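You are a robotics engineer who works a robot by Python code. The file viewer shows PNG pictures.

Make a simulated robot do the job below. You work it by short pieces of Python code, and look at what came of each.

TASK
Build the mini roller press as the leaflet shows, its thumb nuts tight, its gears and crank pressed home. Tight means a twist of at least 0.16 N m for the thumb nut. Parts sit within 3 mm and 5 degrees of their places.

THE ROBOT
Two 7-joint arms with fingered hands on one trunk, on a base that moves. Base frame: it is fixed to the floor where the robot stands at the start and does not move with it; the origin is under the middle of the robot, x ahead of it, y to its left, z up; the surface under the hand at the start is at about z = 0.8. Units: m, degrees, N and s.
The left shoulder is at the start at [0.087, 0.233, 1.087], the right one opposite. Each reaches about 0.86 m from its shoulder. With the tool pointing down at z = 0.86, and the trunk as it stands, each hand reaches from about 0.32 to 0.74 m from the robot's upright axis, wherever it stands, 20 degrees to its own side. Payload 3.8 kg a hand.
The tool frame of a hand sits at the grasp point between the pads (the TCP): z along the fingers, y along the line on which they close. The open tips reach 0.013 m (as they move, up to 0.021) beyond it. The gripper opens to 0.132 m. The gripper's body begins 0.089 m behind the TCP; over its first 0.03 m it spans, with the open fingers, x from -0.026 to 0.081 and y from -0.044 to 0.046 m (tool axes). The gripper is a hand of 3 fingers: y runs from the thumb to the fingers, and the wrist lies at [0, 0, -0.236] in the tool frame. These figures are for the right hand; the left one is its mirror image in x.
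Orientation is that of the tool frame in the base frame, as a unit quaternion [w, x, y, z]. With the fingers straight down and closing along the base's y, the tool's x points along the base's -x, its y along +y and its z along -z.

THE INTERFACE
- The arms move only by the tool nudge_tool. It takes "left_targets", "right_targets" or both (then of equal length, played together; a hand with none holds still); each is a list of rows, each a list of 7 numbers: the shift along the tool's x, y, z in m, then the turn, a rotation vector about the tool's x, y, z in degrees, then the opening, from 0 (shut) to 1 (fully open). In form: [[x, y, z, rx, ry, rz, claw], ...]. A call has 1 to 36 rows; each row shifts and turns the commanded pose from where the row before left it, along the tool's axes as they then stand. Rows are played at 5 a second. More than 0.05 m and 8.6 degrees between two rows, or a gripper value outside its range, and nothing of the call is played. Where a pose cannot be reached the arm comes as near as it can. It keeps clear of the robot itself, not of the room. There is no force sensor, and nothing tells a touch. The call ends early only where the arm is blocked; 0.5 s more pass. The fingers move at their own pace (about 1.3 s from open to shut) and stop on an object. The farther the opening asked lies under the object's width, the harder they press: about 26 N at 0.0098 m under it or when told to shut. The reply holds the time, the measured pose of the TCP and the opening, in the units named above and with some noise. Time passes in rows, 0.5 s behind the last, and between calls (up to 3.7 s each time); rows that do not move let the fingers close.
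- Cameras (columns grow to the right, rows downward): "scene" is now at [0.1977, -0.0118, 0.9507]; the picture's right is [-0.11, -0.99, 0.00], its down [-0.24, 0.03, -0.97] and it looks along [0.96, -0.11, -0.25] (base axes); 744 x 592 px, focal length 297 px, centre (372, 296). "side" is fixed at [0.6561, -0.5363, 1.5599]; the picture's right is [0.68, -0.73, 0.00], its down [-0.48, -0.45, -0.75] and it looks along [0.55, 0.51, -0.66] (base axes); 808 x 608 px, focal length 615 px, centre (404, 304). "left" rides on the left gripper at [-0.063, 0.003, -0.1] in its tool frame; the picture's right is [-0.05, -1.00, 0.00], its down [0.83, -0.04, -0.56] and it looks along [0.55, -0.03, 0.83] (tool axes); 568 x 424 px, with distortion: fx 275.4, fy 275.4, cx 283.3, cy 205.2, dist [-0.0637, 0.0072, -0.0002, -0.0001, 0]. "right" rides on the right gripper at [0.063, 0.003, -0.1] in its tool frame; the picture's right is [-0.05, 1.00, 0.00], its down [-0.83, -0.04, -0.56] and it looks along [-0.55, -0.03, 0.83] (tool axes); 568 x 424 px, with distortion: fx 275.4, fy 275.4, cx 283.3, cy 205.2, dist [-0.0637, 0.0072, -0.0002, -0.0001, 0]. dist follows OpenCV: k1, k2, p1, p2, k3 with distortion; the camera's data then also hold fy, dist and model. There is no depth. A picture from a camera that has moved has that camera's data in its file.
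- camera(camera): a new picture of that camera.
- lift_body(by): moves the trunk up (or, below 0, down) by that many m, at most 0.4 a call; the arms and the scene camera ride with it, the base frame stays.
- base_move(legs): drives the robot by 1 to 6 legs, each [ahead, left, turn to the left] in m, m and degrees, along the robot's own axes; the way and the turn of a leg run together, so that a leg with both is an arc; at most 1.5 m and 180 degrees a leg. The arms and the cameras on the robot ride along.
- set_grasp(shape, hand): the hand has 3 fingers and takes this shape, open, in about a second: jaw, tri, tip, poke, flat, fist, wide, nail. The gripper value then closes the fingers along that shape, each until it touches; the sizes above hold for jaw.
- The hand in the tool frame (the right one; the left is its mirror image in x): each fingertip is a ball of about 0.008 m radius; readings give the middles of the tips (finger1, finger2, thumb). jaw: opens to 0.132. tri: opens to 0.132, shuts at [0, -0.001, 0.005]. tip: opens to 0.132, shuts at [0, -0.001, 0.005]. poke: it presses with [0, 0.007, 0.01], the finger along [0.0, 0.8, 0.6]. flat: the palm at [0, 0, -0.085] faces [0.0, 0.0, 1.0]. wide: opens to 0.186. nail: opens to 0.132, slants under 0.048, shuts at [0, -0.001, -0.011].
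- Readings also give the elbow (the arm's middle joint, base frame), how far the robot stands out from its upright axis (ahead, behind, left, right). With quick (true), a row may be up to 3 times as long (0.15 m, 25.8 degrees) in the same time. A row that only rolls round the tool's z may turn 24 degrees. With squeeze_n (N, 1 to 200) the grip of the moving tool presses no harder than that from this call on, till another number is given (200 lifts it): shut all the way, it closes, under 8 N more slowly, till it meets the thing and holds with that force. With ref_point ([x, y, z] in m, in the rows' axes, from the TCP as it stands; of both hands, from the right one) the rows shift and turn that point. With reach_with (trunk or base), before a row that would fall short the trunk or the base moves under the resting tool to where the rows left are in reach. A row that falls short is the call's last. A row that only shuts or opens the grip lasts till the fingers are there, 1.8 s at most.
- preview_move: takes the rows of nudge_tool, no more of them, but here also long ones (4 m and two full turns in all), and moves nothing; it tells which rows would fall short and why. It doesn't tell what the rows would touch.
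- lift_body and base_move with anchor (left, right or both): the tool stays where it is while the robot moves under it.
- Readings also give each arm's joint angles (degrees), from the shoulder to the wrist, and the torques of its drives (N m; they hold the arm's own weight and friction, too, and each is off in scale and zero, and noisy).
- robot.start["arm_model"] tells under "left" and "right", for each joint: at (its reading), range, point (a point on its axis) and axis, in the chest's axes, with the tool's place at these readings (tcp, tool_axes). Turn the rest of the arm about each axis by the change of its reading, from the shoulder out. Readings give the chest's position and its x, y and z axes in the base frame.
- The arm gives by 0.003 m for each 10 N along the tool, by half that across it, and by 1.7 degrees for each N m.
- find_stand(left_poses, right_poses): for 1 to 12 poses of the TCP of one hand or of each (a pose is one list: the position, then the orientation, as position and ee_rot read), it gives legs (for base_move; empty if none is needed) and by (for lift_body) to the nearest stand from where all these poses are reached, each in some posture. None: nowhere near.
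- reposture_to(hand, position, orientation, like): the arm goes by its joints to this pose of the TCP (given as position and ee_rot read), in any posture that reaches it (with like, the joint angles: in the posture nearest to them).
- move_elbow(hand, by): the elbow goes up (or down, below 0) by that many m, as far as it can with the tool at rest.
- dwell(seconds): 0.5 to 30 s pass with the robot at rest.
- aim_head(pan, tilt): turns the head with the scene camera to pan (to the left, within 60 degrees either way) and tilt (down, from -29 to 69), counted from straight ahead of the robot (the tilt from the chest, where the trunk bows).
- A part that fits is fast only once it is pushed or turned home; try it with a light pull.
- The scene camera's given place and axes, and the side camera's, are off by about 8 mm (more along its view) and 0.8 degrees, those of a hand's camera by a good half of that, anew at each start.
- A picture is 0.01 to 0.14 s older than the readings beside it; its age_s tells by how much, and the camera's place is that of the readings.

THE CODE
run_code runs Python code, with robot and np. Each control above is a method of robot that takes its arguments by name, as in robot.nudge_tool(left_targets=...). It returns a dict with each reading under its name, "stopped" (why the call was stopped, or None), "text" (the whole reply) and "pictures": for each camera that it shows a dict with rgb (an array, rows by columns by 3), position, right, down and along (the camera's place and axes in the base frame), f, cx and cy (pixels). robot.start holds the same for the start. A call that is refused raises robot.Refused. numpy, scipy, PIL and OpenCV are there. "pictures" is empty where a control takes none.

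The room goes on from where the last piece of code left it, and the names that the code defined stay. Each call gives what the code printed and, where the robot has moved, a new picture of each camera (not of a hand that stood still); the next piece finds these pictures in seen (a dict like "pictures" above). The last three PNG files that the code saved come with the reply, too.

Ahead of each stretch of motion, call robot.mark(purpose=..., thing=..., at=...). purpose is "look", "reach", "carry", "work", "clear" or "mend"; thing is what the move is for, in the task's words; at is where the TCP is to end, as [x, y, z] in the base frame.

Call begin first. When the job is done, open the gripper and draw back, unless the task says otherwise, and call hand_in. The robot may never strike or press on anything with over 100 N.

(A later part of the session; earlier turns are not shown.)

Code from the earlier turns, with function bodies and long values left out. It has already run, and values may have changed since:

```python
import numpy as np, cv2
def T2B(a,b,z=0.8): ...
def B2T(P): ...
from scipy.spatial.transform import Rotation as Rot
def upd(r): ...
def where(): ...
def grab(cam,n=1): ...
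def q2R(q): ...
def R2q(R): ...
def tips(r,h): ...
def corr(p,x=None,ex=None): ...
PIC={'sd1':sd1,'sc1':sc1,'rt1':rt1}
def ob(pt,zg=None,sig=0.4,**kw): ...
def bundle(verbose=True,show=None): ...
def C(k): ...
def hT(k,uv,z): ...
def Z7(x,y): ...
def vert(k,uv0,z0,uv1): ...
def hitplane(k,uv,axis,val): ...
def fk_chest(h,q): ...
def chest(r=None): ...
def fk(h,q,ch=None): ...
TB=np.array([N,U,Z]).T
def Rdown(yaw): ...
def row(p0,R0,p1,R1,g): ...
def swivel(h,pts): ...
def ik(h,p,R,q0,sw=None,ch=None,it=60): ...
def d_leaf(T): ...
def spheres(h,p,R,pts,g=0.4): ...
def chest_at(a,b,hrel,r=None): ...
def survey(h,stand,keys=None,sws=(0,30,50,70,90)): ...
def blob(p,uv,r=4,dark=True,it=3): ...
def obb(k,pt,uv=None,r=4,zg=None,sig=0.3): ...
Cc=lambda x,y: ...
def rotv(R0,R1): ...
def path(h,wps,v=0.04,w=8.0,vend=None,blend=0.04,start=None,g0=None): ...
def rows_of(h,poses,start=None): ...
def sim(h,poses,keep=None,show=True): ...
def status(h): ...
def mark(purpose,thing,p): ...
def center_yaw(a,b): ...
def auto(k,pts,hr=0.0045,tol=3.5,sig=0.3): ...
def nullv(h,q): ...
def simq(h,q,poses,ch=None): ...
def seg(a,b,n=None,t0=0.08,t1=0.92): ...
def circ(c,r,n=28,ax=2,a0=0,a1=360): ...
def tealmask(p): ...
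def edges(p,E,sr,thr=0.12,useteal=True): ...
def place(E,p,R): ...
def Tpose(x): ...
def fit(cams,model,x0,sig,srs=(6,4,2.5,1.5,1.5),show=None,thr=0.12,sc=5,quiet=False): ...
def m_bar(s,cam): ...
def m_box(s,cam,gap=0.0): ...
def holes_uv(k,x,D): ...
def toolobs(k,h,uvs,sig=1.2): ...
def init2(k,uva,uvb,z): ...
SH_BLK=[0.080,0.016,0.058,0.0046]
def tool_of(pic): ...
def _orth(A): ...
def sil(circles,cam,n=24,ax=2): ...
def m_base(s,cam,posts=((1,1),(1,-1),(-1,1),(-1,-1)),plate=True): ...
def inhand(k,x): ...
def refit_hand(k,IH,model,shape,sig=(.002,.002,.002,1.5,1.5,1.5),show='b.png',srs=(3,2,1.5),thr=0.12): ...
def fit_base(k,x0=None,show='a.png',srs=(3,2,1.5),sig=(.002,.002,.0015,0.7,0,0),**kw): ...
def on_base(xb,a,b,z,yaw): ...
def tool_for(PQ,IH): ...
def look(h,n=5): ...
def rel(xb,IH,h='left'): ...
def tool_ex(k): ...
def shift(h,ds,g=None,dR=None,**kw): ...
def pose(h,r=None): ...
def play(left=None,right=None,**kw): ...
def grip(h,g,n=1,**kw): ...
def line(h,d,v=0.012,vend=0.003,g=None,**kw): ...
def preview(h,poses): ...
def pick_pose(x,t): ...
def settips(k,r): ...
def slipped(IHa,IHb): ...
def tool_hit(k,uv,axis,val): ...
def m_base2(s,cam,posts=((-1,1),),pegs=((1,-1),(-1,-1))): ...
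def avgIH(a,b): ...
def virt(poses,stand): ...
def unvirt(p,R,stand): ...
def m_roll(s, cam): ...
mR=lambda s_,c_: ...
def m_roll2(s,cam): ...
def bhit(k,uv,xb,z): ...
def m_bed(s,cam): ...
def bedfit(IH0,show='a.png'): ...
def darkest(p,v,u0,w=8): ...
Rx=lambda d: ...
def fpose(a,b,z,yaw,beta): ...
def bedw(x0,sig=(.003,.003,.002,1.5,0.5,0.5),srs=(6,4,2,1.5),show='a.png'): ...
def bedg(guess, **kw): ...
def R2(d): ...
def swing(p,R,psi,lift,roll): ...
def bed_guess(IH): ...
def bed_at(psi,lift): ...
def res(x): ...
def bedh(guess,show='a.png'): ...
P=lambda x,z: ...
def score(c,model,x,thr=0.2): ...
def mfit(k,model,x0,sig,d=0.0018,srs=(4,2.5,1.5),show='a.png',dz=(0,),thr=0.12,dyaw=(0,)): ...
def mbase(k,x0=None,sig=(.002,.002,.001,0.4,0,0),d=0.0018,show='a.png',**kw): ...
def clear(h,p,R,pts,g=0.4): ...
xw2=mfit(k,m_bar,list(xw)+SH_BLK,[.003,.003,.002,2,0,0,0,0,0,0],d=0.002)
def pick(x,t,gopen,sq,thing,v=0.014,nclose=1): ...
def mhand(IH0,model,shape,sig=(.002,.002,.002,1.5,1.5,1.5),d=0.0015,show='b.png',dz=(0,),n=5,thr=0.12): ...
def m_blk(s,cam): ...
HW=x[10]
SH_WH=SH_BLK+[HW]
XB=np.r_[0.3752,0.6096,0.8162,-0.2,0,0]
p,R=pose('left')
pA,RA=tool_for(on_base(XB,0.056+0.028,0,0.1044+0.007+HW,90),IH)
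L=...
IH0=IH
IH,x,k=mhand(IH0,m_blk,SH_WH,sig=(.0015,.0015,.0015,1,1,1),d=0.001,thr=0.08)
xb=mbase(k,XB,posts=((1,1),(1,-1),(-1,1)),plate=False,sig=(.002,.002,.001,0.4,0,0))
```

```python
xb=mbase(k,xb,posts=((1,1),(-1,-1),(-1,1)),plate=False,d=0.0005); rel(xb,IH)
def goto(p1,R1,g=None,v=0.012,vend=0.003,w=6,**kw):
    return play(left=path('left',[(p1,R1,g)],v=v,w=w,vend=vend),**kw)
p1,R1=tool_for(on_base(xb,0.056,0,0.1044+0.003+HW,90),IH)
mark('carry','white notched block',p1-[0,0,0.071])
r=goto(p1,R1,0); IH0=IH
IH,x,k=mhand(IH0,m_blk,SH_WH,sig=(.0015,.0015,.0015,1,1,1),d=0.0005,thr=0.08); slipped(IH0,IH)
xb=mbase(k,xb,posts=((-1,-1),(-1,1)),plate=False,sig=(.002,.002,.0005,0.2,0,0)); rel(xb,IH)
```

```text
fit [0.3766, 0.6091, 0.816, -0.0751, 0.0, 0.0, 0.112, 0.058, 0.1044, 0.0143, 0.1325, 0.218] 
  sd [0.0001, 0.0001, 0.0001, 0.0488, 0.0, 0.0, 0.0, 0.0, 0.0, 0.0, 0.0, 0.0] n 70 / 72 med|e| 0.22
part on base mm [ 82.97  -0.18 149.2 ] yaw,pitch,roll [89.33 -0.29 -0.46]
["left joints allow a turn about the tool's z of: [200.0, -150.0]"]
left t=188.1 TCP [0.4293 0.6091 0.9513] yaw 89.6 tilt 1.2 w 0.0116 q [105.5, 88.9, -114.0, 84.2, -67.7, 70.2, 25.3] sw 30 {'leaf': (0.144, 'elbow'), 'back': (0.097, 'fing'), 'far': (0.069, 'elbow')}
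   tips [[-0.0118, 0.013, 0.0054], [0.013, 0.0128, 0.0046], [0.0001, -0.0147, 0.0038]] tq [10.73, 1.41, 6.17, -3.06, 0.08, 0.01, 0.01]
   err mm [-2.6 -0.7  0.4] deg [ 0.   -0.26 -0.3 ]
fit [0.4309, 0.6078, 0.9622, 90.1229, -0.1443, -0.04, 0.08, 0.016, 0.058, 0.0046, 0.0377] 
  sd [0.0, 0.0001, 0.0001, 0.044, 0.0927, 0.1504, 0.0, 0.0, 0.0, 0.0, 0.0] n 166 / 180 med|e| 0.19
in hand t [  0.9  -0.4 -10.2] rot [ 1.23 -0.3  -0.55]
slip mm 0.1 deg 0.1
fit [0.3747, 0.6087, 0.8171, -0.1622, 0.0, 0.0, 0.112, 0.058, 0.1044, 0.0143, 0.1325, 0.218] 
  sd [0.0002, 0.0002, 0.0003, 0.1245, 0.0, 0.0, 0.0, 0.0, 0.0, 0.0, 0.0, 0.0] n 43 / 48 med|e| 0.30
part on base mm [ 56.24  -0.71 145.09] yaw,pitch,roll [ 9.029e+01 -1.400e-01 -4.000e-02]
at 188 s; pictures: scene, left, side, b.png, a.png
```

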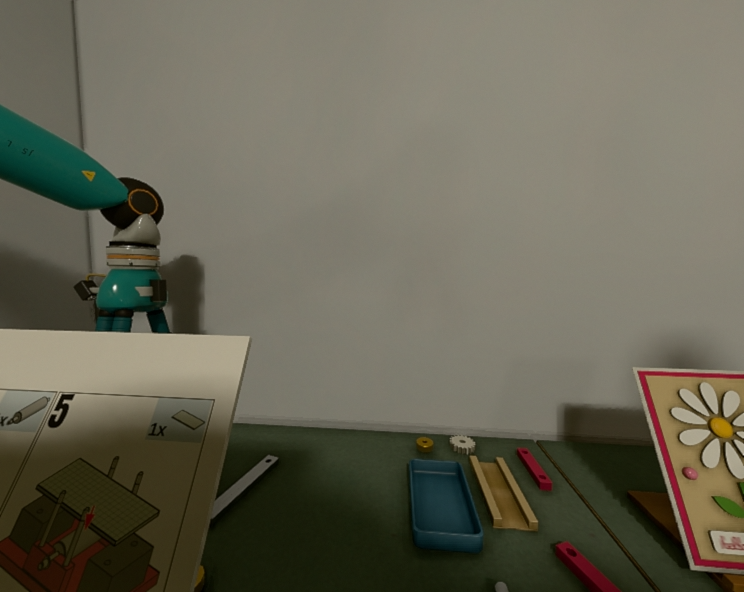

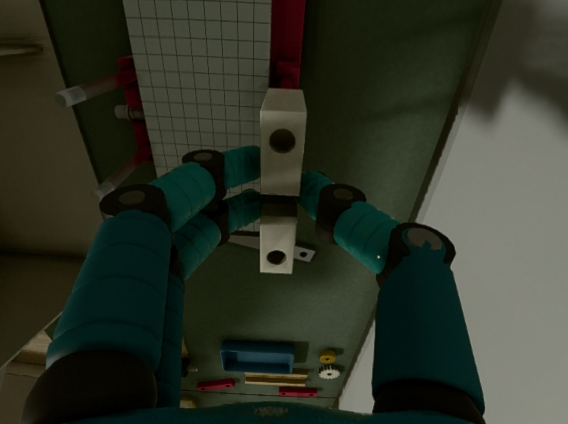

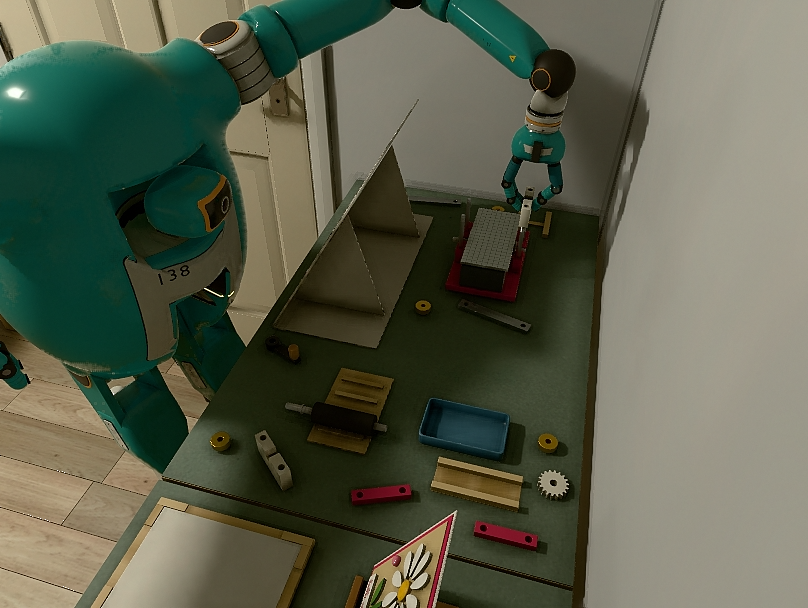

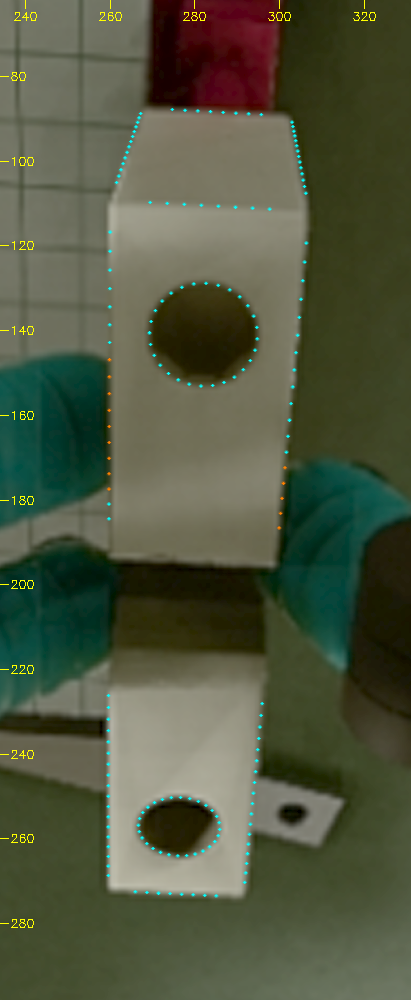

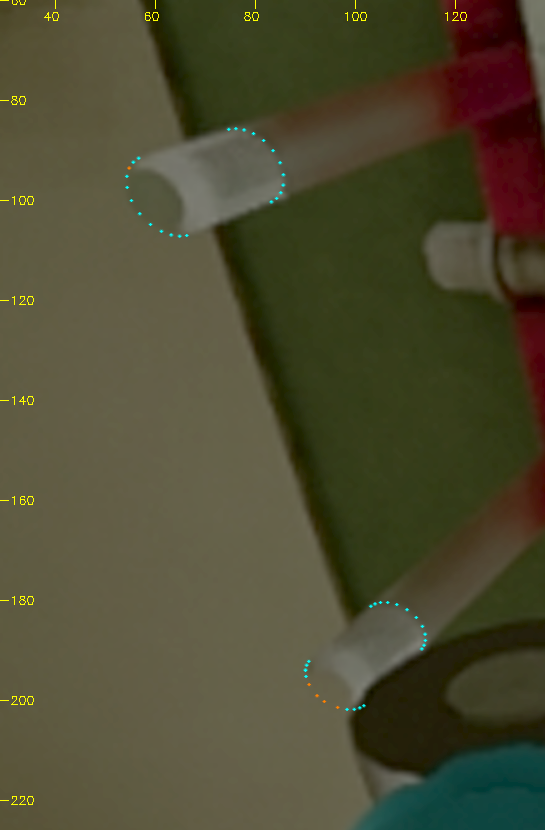

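```python
dR=Rot.from_euler('z',-0.2,degrees=True).as_matrix()
r=shift('left',[(-0.0001,0.0004,-0.001),(0,0,-0.002),(0,0,-0.003),(0,0,-0.005),(0,0,-0.006)],g=0,dR=dR); IH0=IH
IH,x,k=mhand(IH0,m_blk,SH_WH,sig=(.0015,.0015,.0015,1,1,1),d=0.001,thr=0.08,dz=(0,0.003)); slipped(IH0,IH)
xb=mbase(k,xb,posts=((-1,1),),plate=True,sig=(.002,.002,.0005,0.2,0,0)); rel(xb,IH)
```

```text
["left joints allow a turn about the tool's z of: [200.0, -150.0]"]
left t=189.6 TCP [0.4293 0.6102 0.9347] yaw 89.2 tilt 1.3 w 0.0116 q [103.4, 88.1, -114.1, 84.0, -67.8, 68.1, 24.7] sw 31 {'leaf': (0.138, 'elbow'), 'back': (0.097, 'fing'), 'far': (0.071, 'elbow')}
   tips [[-0.0118, 0.013, 0.0054], [0.013, 0.0128, 0.0046], [0.0001, -0.0147, 0.0038]] tq [10.29, 2.15, 6.09, -2.8, 0.03, -0.13, -0.01]
   err mm [-0.9  1.  -0.2] deg [-0.12 -0.12  0.2 ]
fit [0.4324, 0.6088, 0.9445, 89.7006, -0.1351, 0.0675, 0.08, 0.016, 0.058, 0.0046, 0.0377] 
  sd [0.0, 0.0, 0.0001, 0.043, 0.0911, 0.1442, 0.0, 0.0, 0.0, 0.0, 0.0] n 165 / 180 med|e| 0.17
in hand t [  0.9  -0.5 -10.3] rot [ 1.16 -0.32 -0.54]
slip mm 0.0 deg 0.1
fit [0.3761, 0.6093, 0.8163, -0.2894, 0.0, 0.0, 0.112, 0.058, 0.1044, 0.0143, 0.1325, 0.218] 
  sd [0.0001, 0.0002, 0.0002, 0.112, 0.0, 0.0, 0.0, 0.0, 0.0, 0.0, 0.0, 0.0] n 44 / 104 med|e| 0.30
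part on base mm [ 56.27  -0.22 128.25] yaw,pitch,roll [ 8.999e+01 -1.400e-01  7.000e-02]
at 190 s; pictures: scene, left, side, b.png, a.png
```

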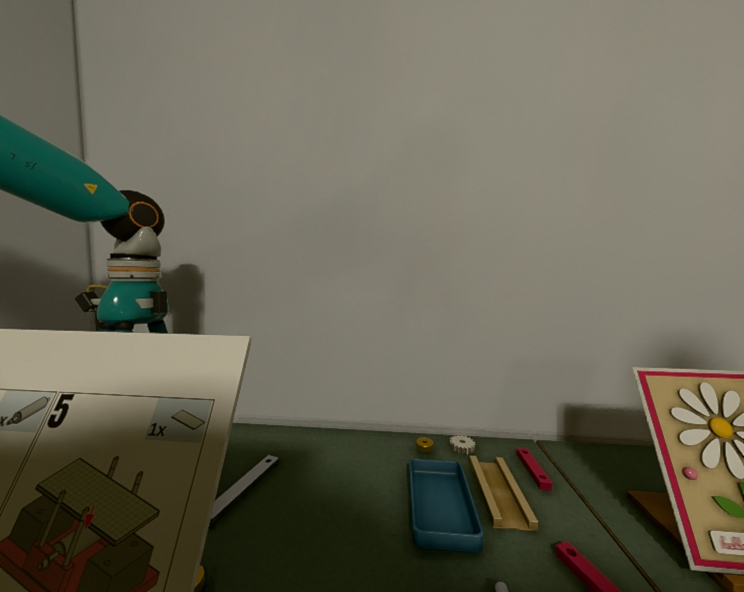

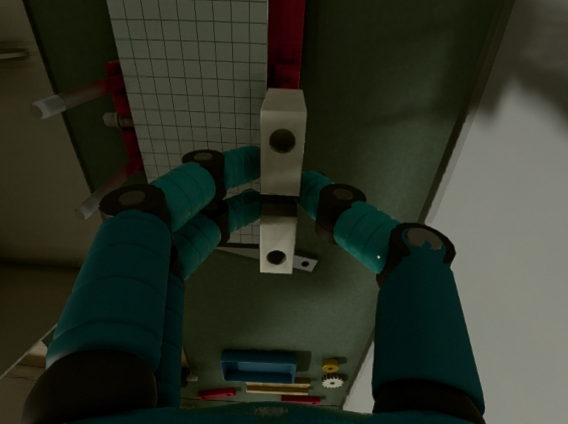

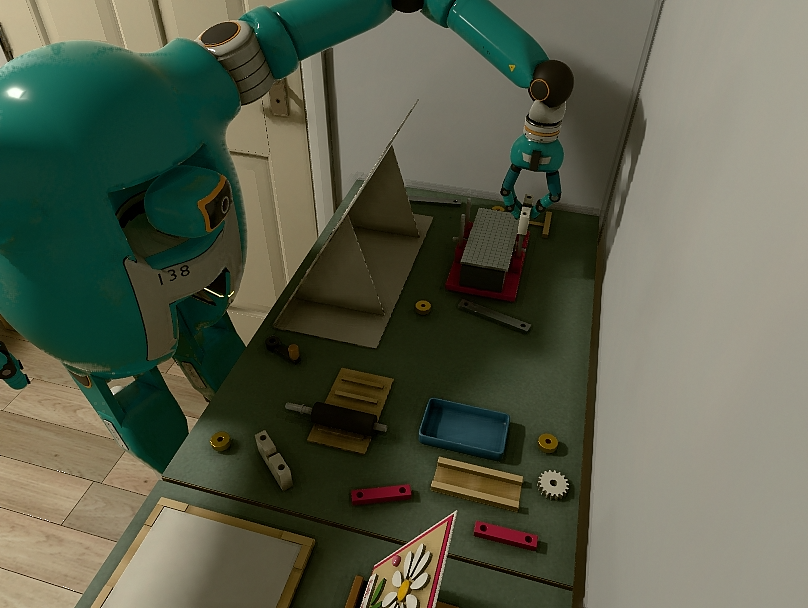

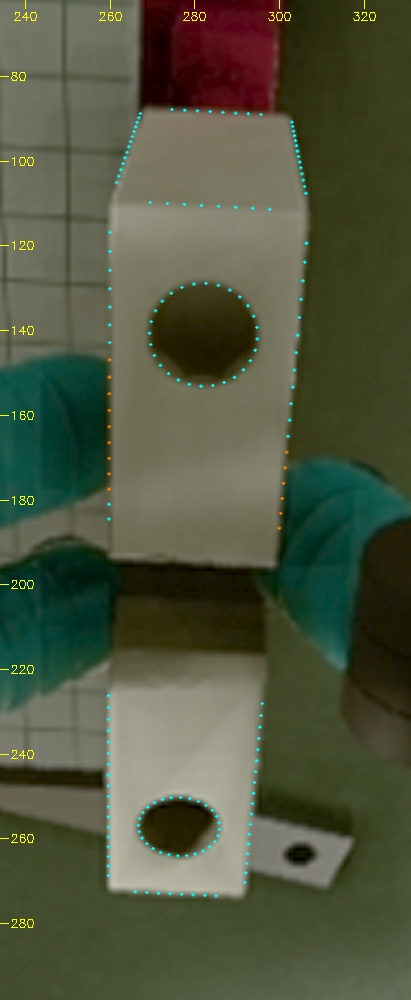

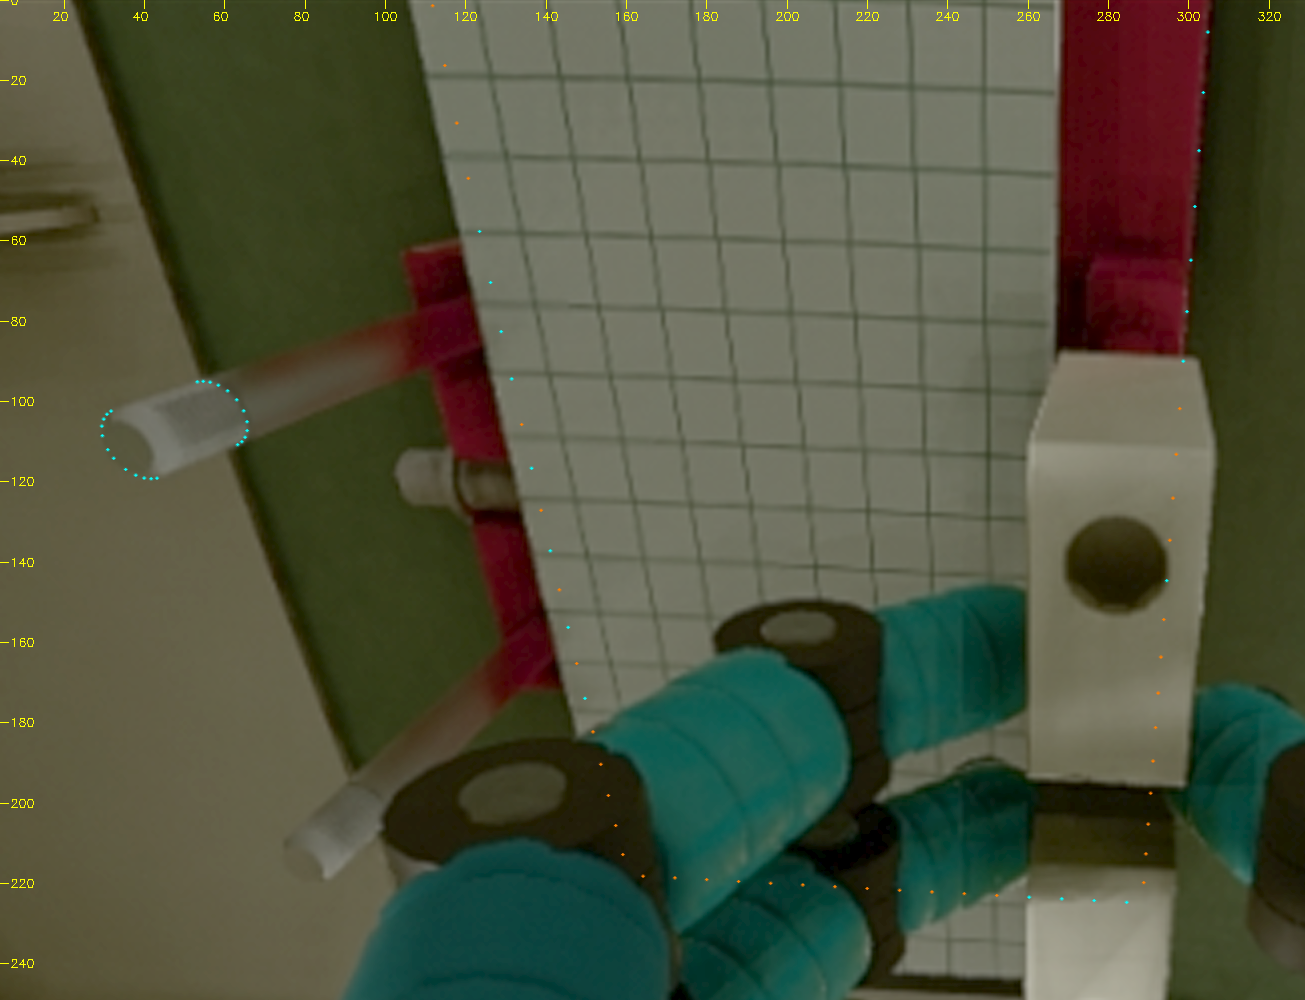

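```python
r=line('left',(-0.0002,0.0001,-0.0542),v=0.012,vend=0.003,g=0,squeeze_n=9); IH0=IH
IH,x,k=mhand(IH0,m_bar,SH_BLK,sig=(.0015,.0015,.002,1,1,1),d=0.001,dz=(0,0.003)); slipped(IH0,IH)
rel(xb,IH)
```

```text
["left joints allow a turn about the tool's z of: [200.0, -150.0]"]
left t=191.3 TCP [0.4304 0.6092 0.8801] yaw 89.2 tilt 1.3 w 0.0115 q [96.5, 84.8, -114.3, 82.4, -67.7, 60.9, 24.4] sw 36 {'leaf': (0.114, 'fore'), 'back': (0.096, 'fing'), 'far': (0.078, 'elbow')}
   tips [[-0.0118, 0.013, 0.0054], [0.0116, 0.0136, 0.0059], [0.0001, -0.0147, 0.0038]] tq [11.04, 3.54, 5.63, -2.84, -0.1, -0.04, 0.04]
   err mm [-1.2 -0.6  0. ] deg [-0.08 -0.14 -0.02]
fit [0.4326, 0.61, 0.8911, 89.6634, -1.0911, 0.6755, 0.08, 0.016, 0.058, 0.0046] 
  sd [0.0, 0.0001, 0.0002, 0.049, 0.2446, 0.8951, 0.0, 0.0, 0.0, 0.0] n 122 / 144 med|e| 0.19
in hand t [  1.   -0.5 -10.2] rot [ 0.54 -1.22 -0.47]
slip mm 0.1 deg 1.1
part on base mm [56.43  0.93 74.79] yaw,pitch,roll [89.95 -1.09  0.68]
at 192 s; pictures: scene, left, side, b.png
```

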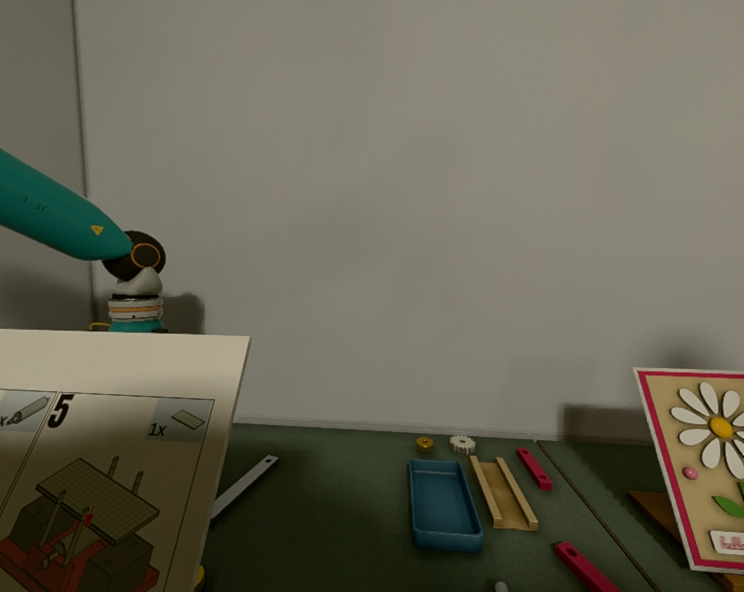

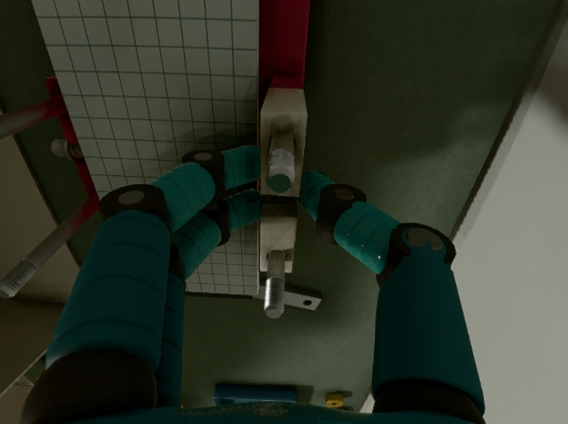

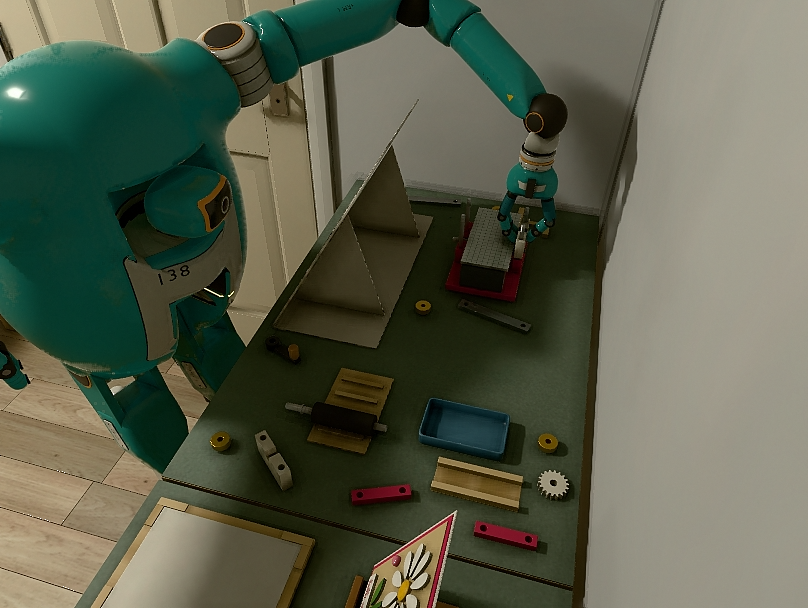

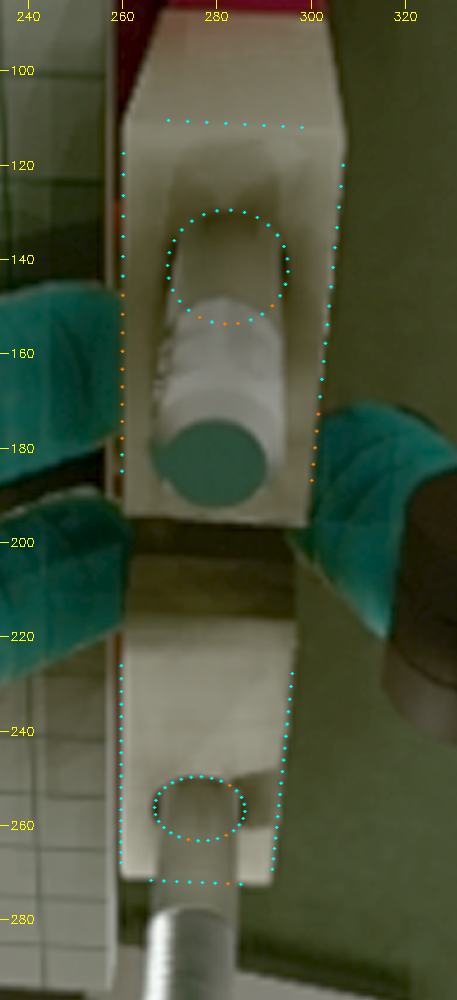

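```python
p,R=pose('left'); mark('clear','white notched block',p+[0,0,0.065])
r=grip('left',0.036/0.132,2)
IH1=(IH[0]+IH[1]@np.array([0,0,-0.0055]),IH[1])
IH,x,k=mhand(IH1,m_bar,SH_BLK,sig=(.0015,.0015,.002,1,0.3,0.3),d=0.001,dz=(0,0.002)); print(x[:6]-XB)
c_,y_=center_yaw('wh1a','wh1b'); print(c_,y_)
p,R=pose('left'); g=0.040/0.132
for yy in(y_,y_+180):
    xw=np.r_[c_[:2],0.8385,yy,0,0]; pg,Rg=pick_pose(xw,(0,-0.0008,-0.0105)); ph=pg+[0,0,0.04]
    W=[(p+[0,0,0.066],R,g),(T2B(0.40,0.42,0.95),Rdown(90+(yy-90)*0.3),g),(T2B(0.30,0.17,0.94),Rdown(90+(yy-90)*0.75),g),(ph+[0,0,0.035],Rg,g),(ph,Rg,g)]
    L=path('left',W,v=0.04,w=8.2,vend=0.006,blend=0.035); print(yy,len(L)); sim('left',L+[(pg,Rg,g)])
```

```text
["left joints allow a turn about the tool's z of: [200.0, -150.0]"]
left t=193.5 TCP [0.4304 0.6091 0.8806] yaw 89.2 tilt 1.3 w 0.0351 q [96.6, 84.9, -114.3, 82.5, -67.7, 61.0, 24.4] sw 36 {'leaf': (0.115, 'fore'), 'back': (0.093, 'fing'), 'far': (0.078, 'elbow')}
   tips [[-0.0117, 0.027, 0.0046], [0.0122, 0.0257, 0.0051], [0.0, -0.0268, 0.0045]] tq [10.82, 3.44, 5.48, -2.73, 0.01, -0.03, 0.01]
   err mm [-1.4 -1.8 -0.2] deg [-0.09 -0.09  0.04]
fit [0.433, 0.6108, 0.8875, 89.8661, -0.8981, 0.7585, 0.08, 0.016, 0.058, 0.0046] 
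  sd [0.0, 0.0001, 0.0002, 0.0478, 0.1895, 0.301, 0.0, 0.0, 0.0, 0.0] n 133 / 144 med|e| 0.16
in hand t [ 0.2 -0.9 -6.3] rot [ 0.44 -1.02 -0.66]
[ 5.77616432e-02  1.22622647e-03  7.12626209e-02  9.00661423e+01
 -8.98099038e-01  7.58459510e-01]
[0.16184179 0.05288166 0.83785007] -40.22434944547868
-40.22434944547868 22
sim left 23 rows; q [ 105.   11. -100.   85.  -84.   63.  -20.] sw 24 maxdq 5 {'leaf': (0.065, 'elbow', 22), 'back': (0.091, 'fing', 0), 'far': (0.072, 'elbow', 1)}
139.77565055452132 21
sim left 22 rows; q [ 114.    8. -112.   84.  -71.   52.  157.] sw 40 maxdq 10 {'leaf': (0.087, 'cam', 12), 'back': (0.091, 'fing', 0), 'far': (0.072, 'elbow', 1)}
at 194 s; pictures: scene, left, side, b.png
```

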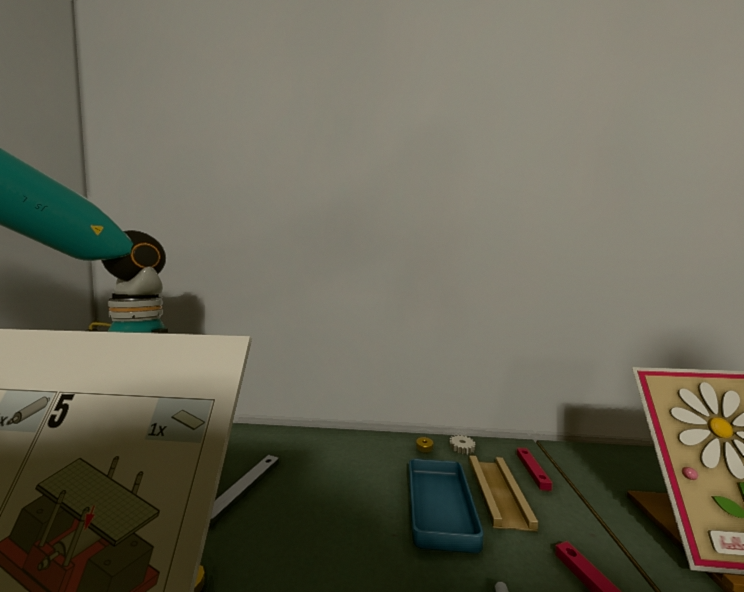

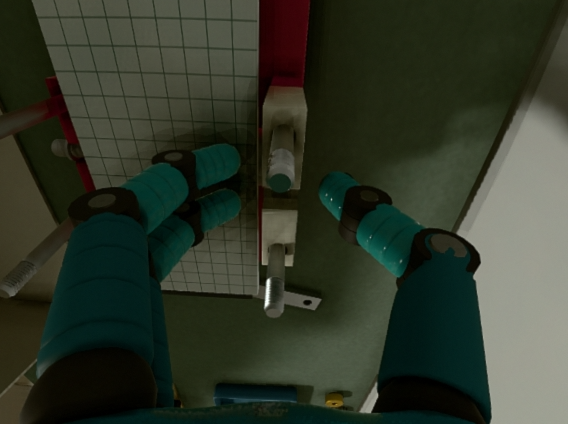

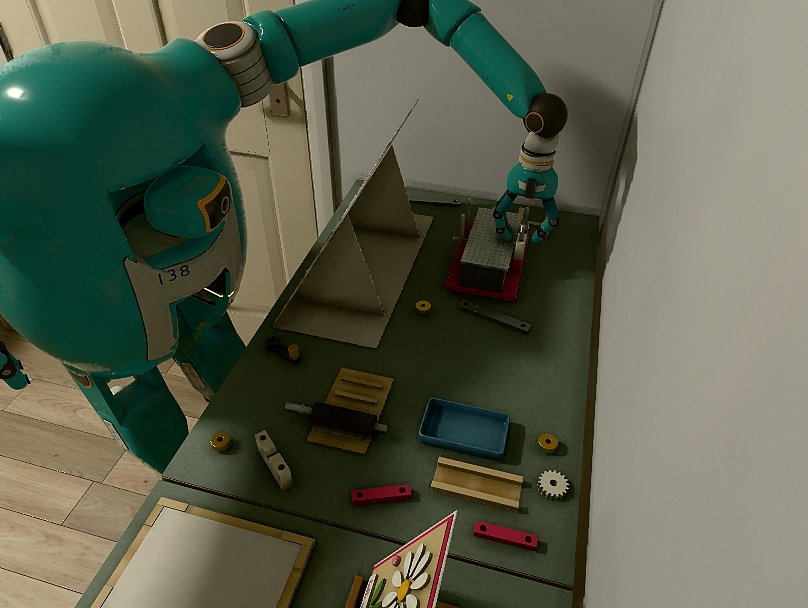

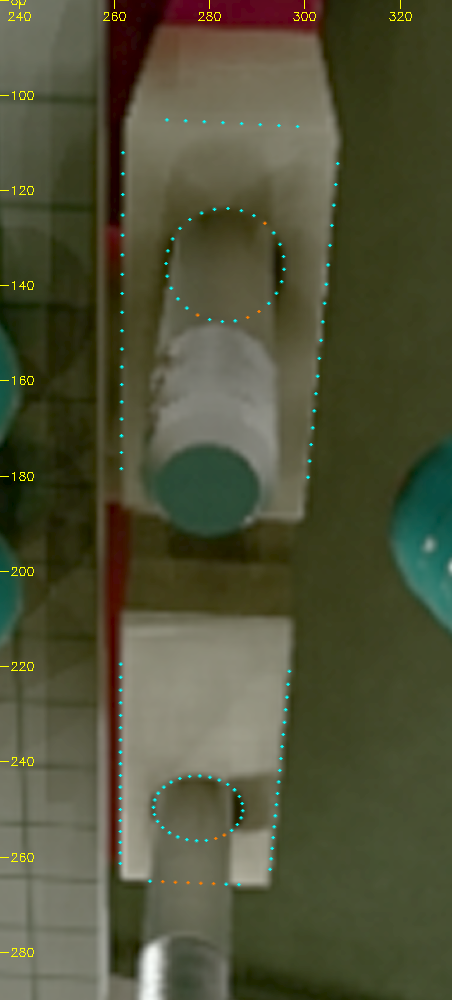

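```python
ok=preview('left',L+[(pg,Rg,g)])
if ok:
    mark('reach','white notched block',pg)
    r=play(left=L)
    k=look('left',5)
    xw2=mfit(k,m_bar,list(xw)+SH_BLK,[.003,.003,.002,2,0,0,0,0,0,0],d=0.002); IH=inhand(k,xw2)
```

```text
preview: every row is in reach
["left joints allow a turn about the tool's z of: [330.0, -70.0]"]
left t=198.2 TCP [0.1602 0.0505 0.8687] yaw 139.9 tilt 0.3 w 0.0384 q [118.3, 10.5, -109.2, 86.2, -67.1, 54.2, 155.3] sw 40 {'leaf': (0.129, 'fore'), 'back': (0.313, 'elbow'), 'far': (0.255, 'upper')}
   tips [[-0.0123, 0.0279, 0.0051], [0.0123, 0.0277, 0.0046], [-0.0001, -0.0287, 0.0039]] tq [13.32, 6.26, 5.02, -2.52, -0.07, -0.14, 0.05]
   err mm [-1.1 -1.8  0.7] deg [-0.04 -0.32 -0.11]
fit [0.1631, 0.0523, 0.8388, 139.6235, 0.0, 0.0, 0.08, 0.016, 0.058, 0.0046] 
  sd [0.0001, 0.0001, 0.0002, 0.0566, 0.0, 0.0, 0.0, 0.0, 0.0, 0.0] n 144 / 144 med|e| 0.19
in hand t [-0.8 -2.3 31.1] rot [0.16 0.08 0.2 ]
at 198 s; pictures: scene, left, side, a.png
```

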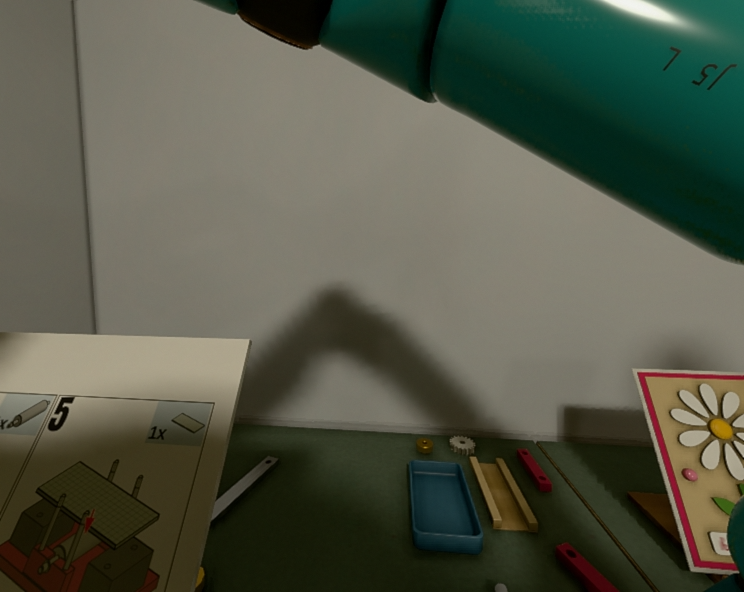

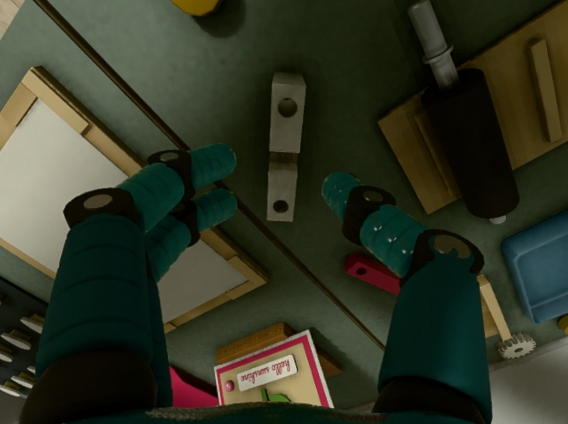

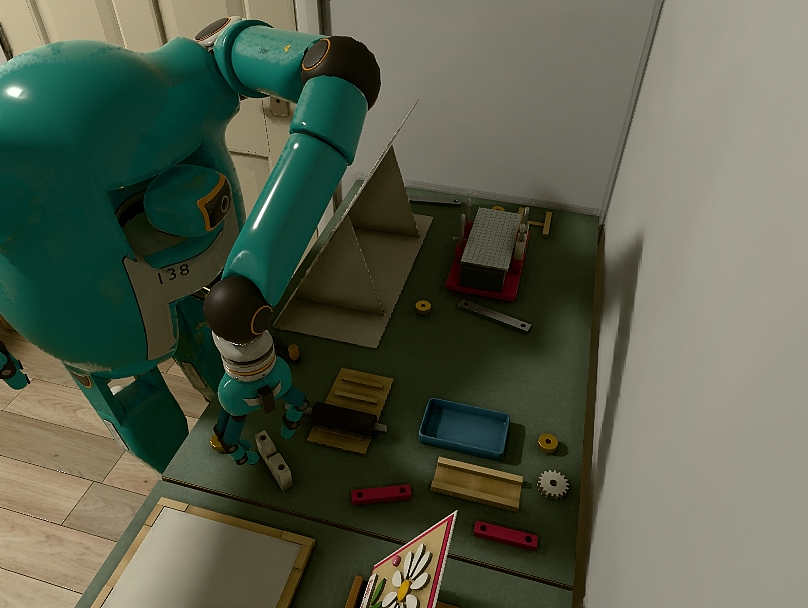

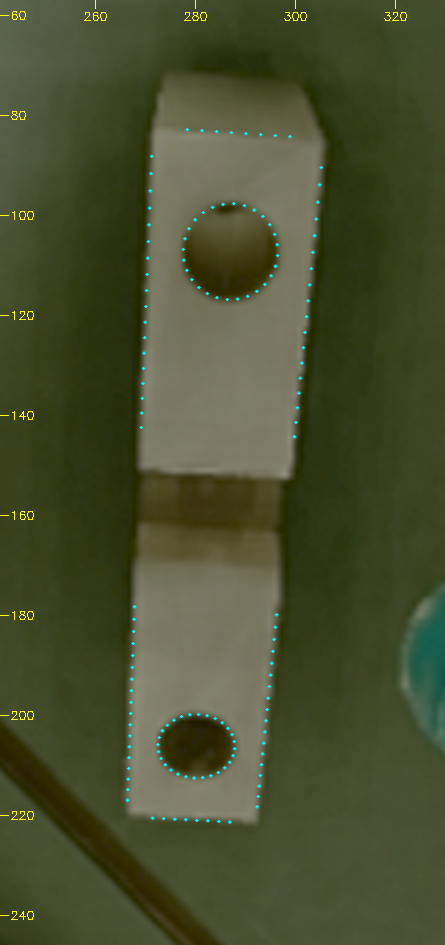

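```python
KWH1=k
IH0=pick(xw2,(0,-0.0008,-0.0105),0.036/0.132,14,'white notched block',nclose=1)
IH,x,k=mhand(IH0,m_blk,SH_WH,sig=(.0015,.0015,.0015,1,1,1),d=0.001,thr=0.08)
p,R=pose('left')
pA,RA=tool_for(on_base(XB,-0.056+0.028,0,0.1044+0.007+HW,90),IH)
W=[(p+[0,0,0.06],R,0),(T2B(0.30,0.17,0.935),Rdown(125),0),(T2B(0.36,0.42,0.957),Rdown(103),0),(pA+TB@np.array([0,-0.04,0.002]),RA,0),(pA,RA,0)]
L=path('left',W,v=0.04,w=8.2,vend=0.005,blend=0.04); print(len(L)); sim('left',[(a,b,0.1) for a,b,_ in L])
```

```text
["left joints allow a turn about the tool's z of: [330.0, -60.0]"]
left t=201.1 TCP [0.1599 0.0519 0.8268] yaw 139.7 tilt 0.3 w 0.0121 q [114.5, 7.6, -112.3, 83.8, -69.8, 51.0, 156.0] sw 41 {'leaf': (0.104, 'fore'), 'back': (0.312, 'elbow'), 'far': (0.255, 'upper')}
   tips [[-0.0112, 0.0156, 0.0042], [0.0122, 0.016, 0.0051], [0.0, -0.0114, 0.0045]] tq [13.19, 5.19, 5.29, -2.7, 0.04, -0.04, 0.0]
   err mm [-2.6  0.3 -1.5] deg [-0.04 -0.32 -0.1 ]
fit [0.1606, 0.0502, 0.8386, 138.3094, 0.587, -1.3259, 0.08, 0.016, 0.058, 0.0046, 0.0377] 
  sd [0.0, 0.0, 0.0001, 0.042, 0.0902, 0.1306, 0.0, 0.0, 0.0, 0.0, 0.0] n 166 / 180 med|e| 0.17
in hand t [  0.1   2.1 -11. ] rot [1.36 0.68 1.49]
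20
sim left 20 rows; q [ 112.  101. -118.  105.  -76.   70.   37.] sw 25 maxdq 8 {'leaf': (0.082, 'cam', 7), 'back': (0.171, 'fing', 13), 'far': (0.029, 'elbow', 19)}
at 201 s; pictures: scene, left, side, b.png
```

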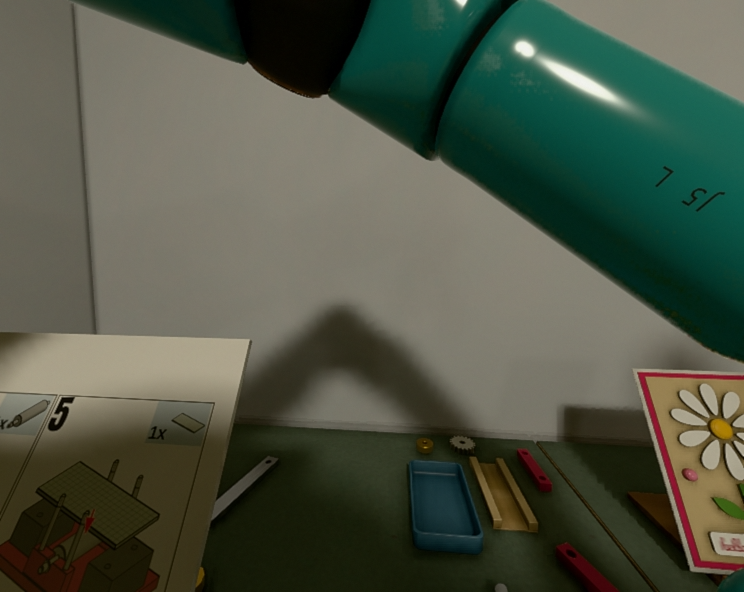

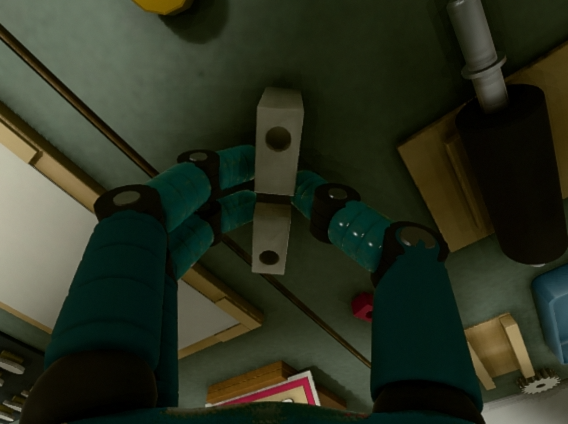

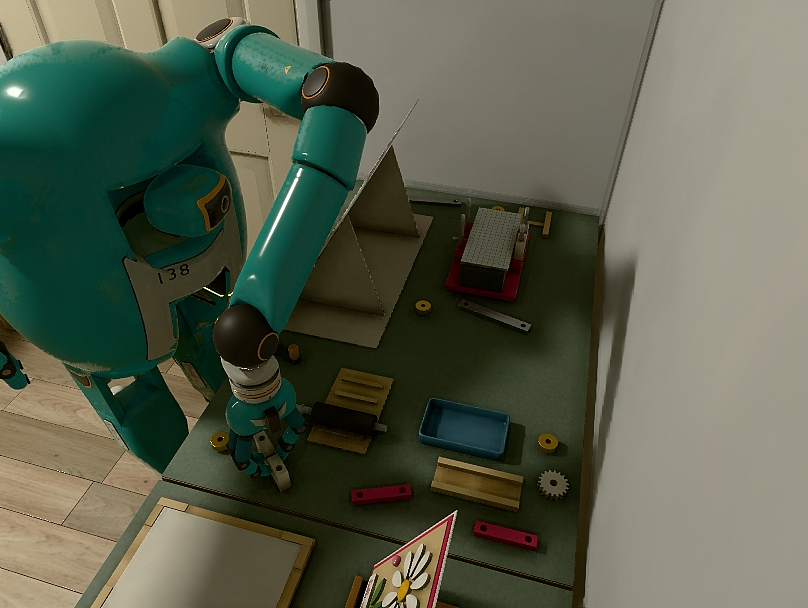

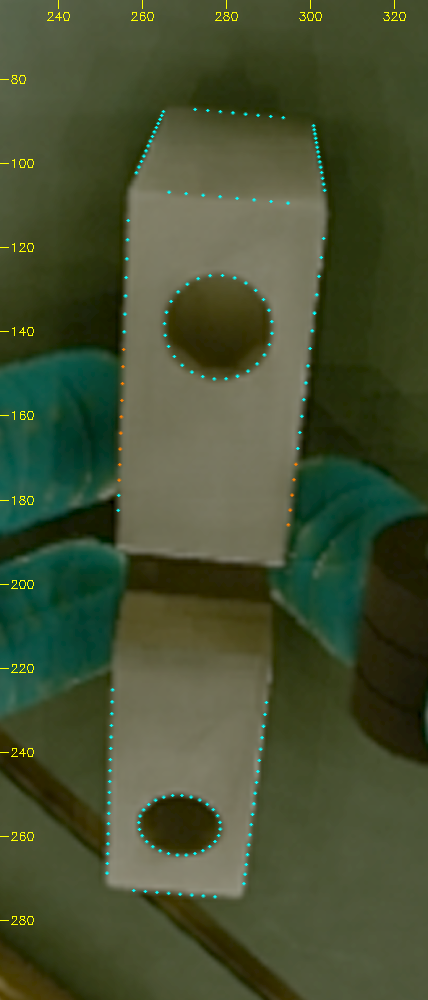

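```python
mark('carry','white notched block',pA)
r=play(left=L); IH0=IH
IH,x,k=mhand(IH0,m_blk,SH_WH,sig=(.0015,.0015,.0015,1,1,1),d=0.001,thr=0.08); slipped(IH0,IH)
xb=mbase(k,XB,posts=((1,1),(-1,1)),plate=False,sig=(.002,.002,.001,0.4,0,0)); rel(xb,IH)
```

```text
["left joints allow a turn about the tool's z of: [210.0, -130.0]"]
left t=205.5 TCP [0.3467 0.6098 0.9525] yaw 91.0 tilt 1.5 w 0.0122 q [109.6, 101.3, -116.2, 105.4, -75.8, 70.4, 37.1] sw 25 {'leaf': (0.11, 'fing'), 'back': (0.18, 'fing'), 'far': (0.026, 'elbow')}
   tips [[-0.0112, 0.0156, 0.0042], [0.0119, 0.0153, 0.0048], [0.0, -0.0114, 0.0045]] tq [7.55, -0.12, 6.53, -1.74, -0.08, 0.0, 0.05]
   err mm [-2.4 -0.2 -1.7] deg [-0.07  0.22  0.26]
fit [0.3476, 0.6093, 0.9651, 89.6855, 0.731, 0.7204, 0.08, 0.016, 0.058, 0.0046, 0.0377] 
  sd [0.0, 0.0, 0.0001, 0.0416, 0.0903, 0.1449, 0.0, 0.0, 0.0, 0.0, 0.0] n 161 / 180 med|e| 0.17
in hand t [ -0.    1.7 -11.4] rot [0.63 1.11 1.33]
slip mm 0.5 deg 0.9
fit [0.3766, 0.6088, 0.8166, -0.2561, 0.0, 0.0, 0.112, 0.058, 0.1044, 0.0143, 0.1325, 0.218] 
  sd [0.0001, 0.0001, 0.0001, 0.0536, 0.0, 0.0, 0.0, 0.0, 0.0, 0.0, 0.0, 0.0] n 46 / 48 med|e| 0.17
part on base mm [-29.06   0.38 148.5 ] yaw,pitch,roll [89.94  0.73  0.72]
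at 205 s; pictures: scene, left, side, b.png, a.png
```

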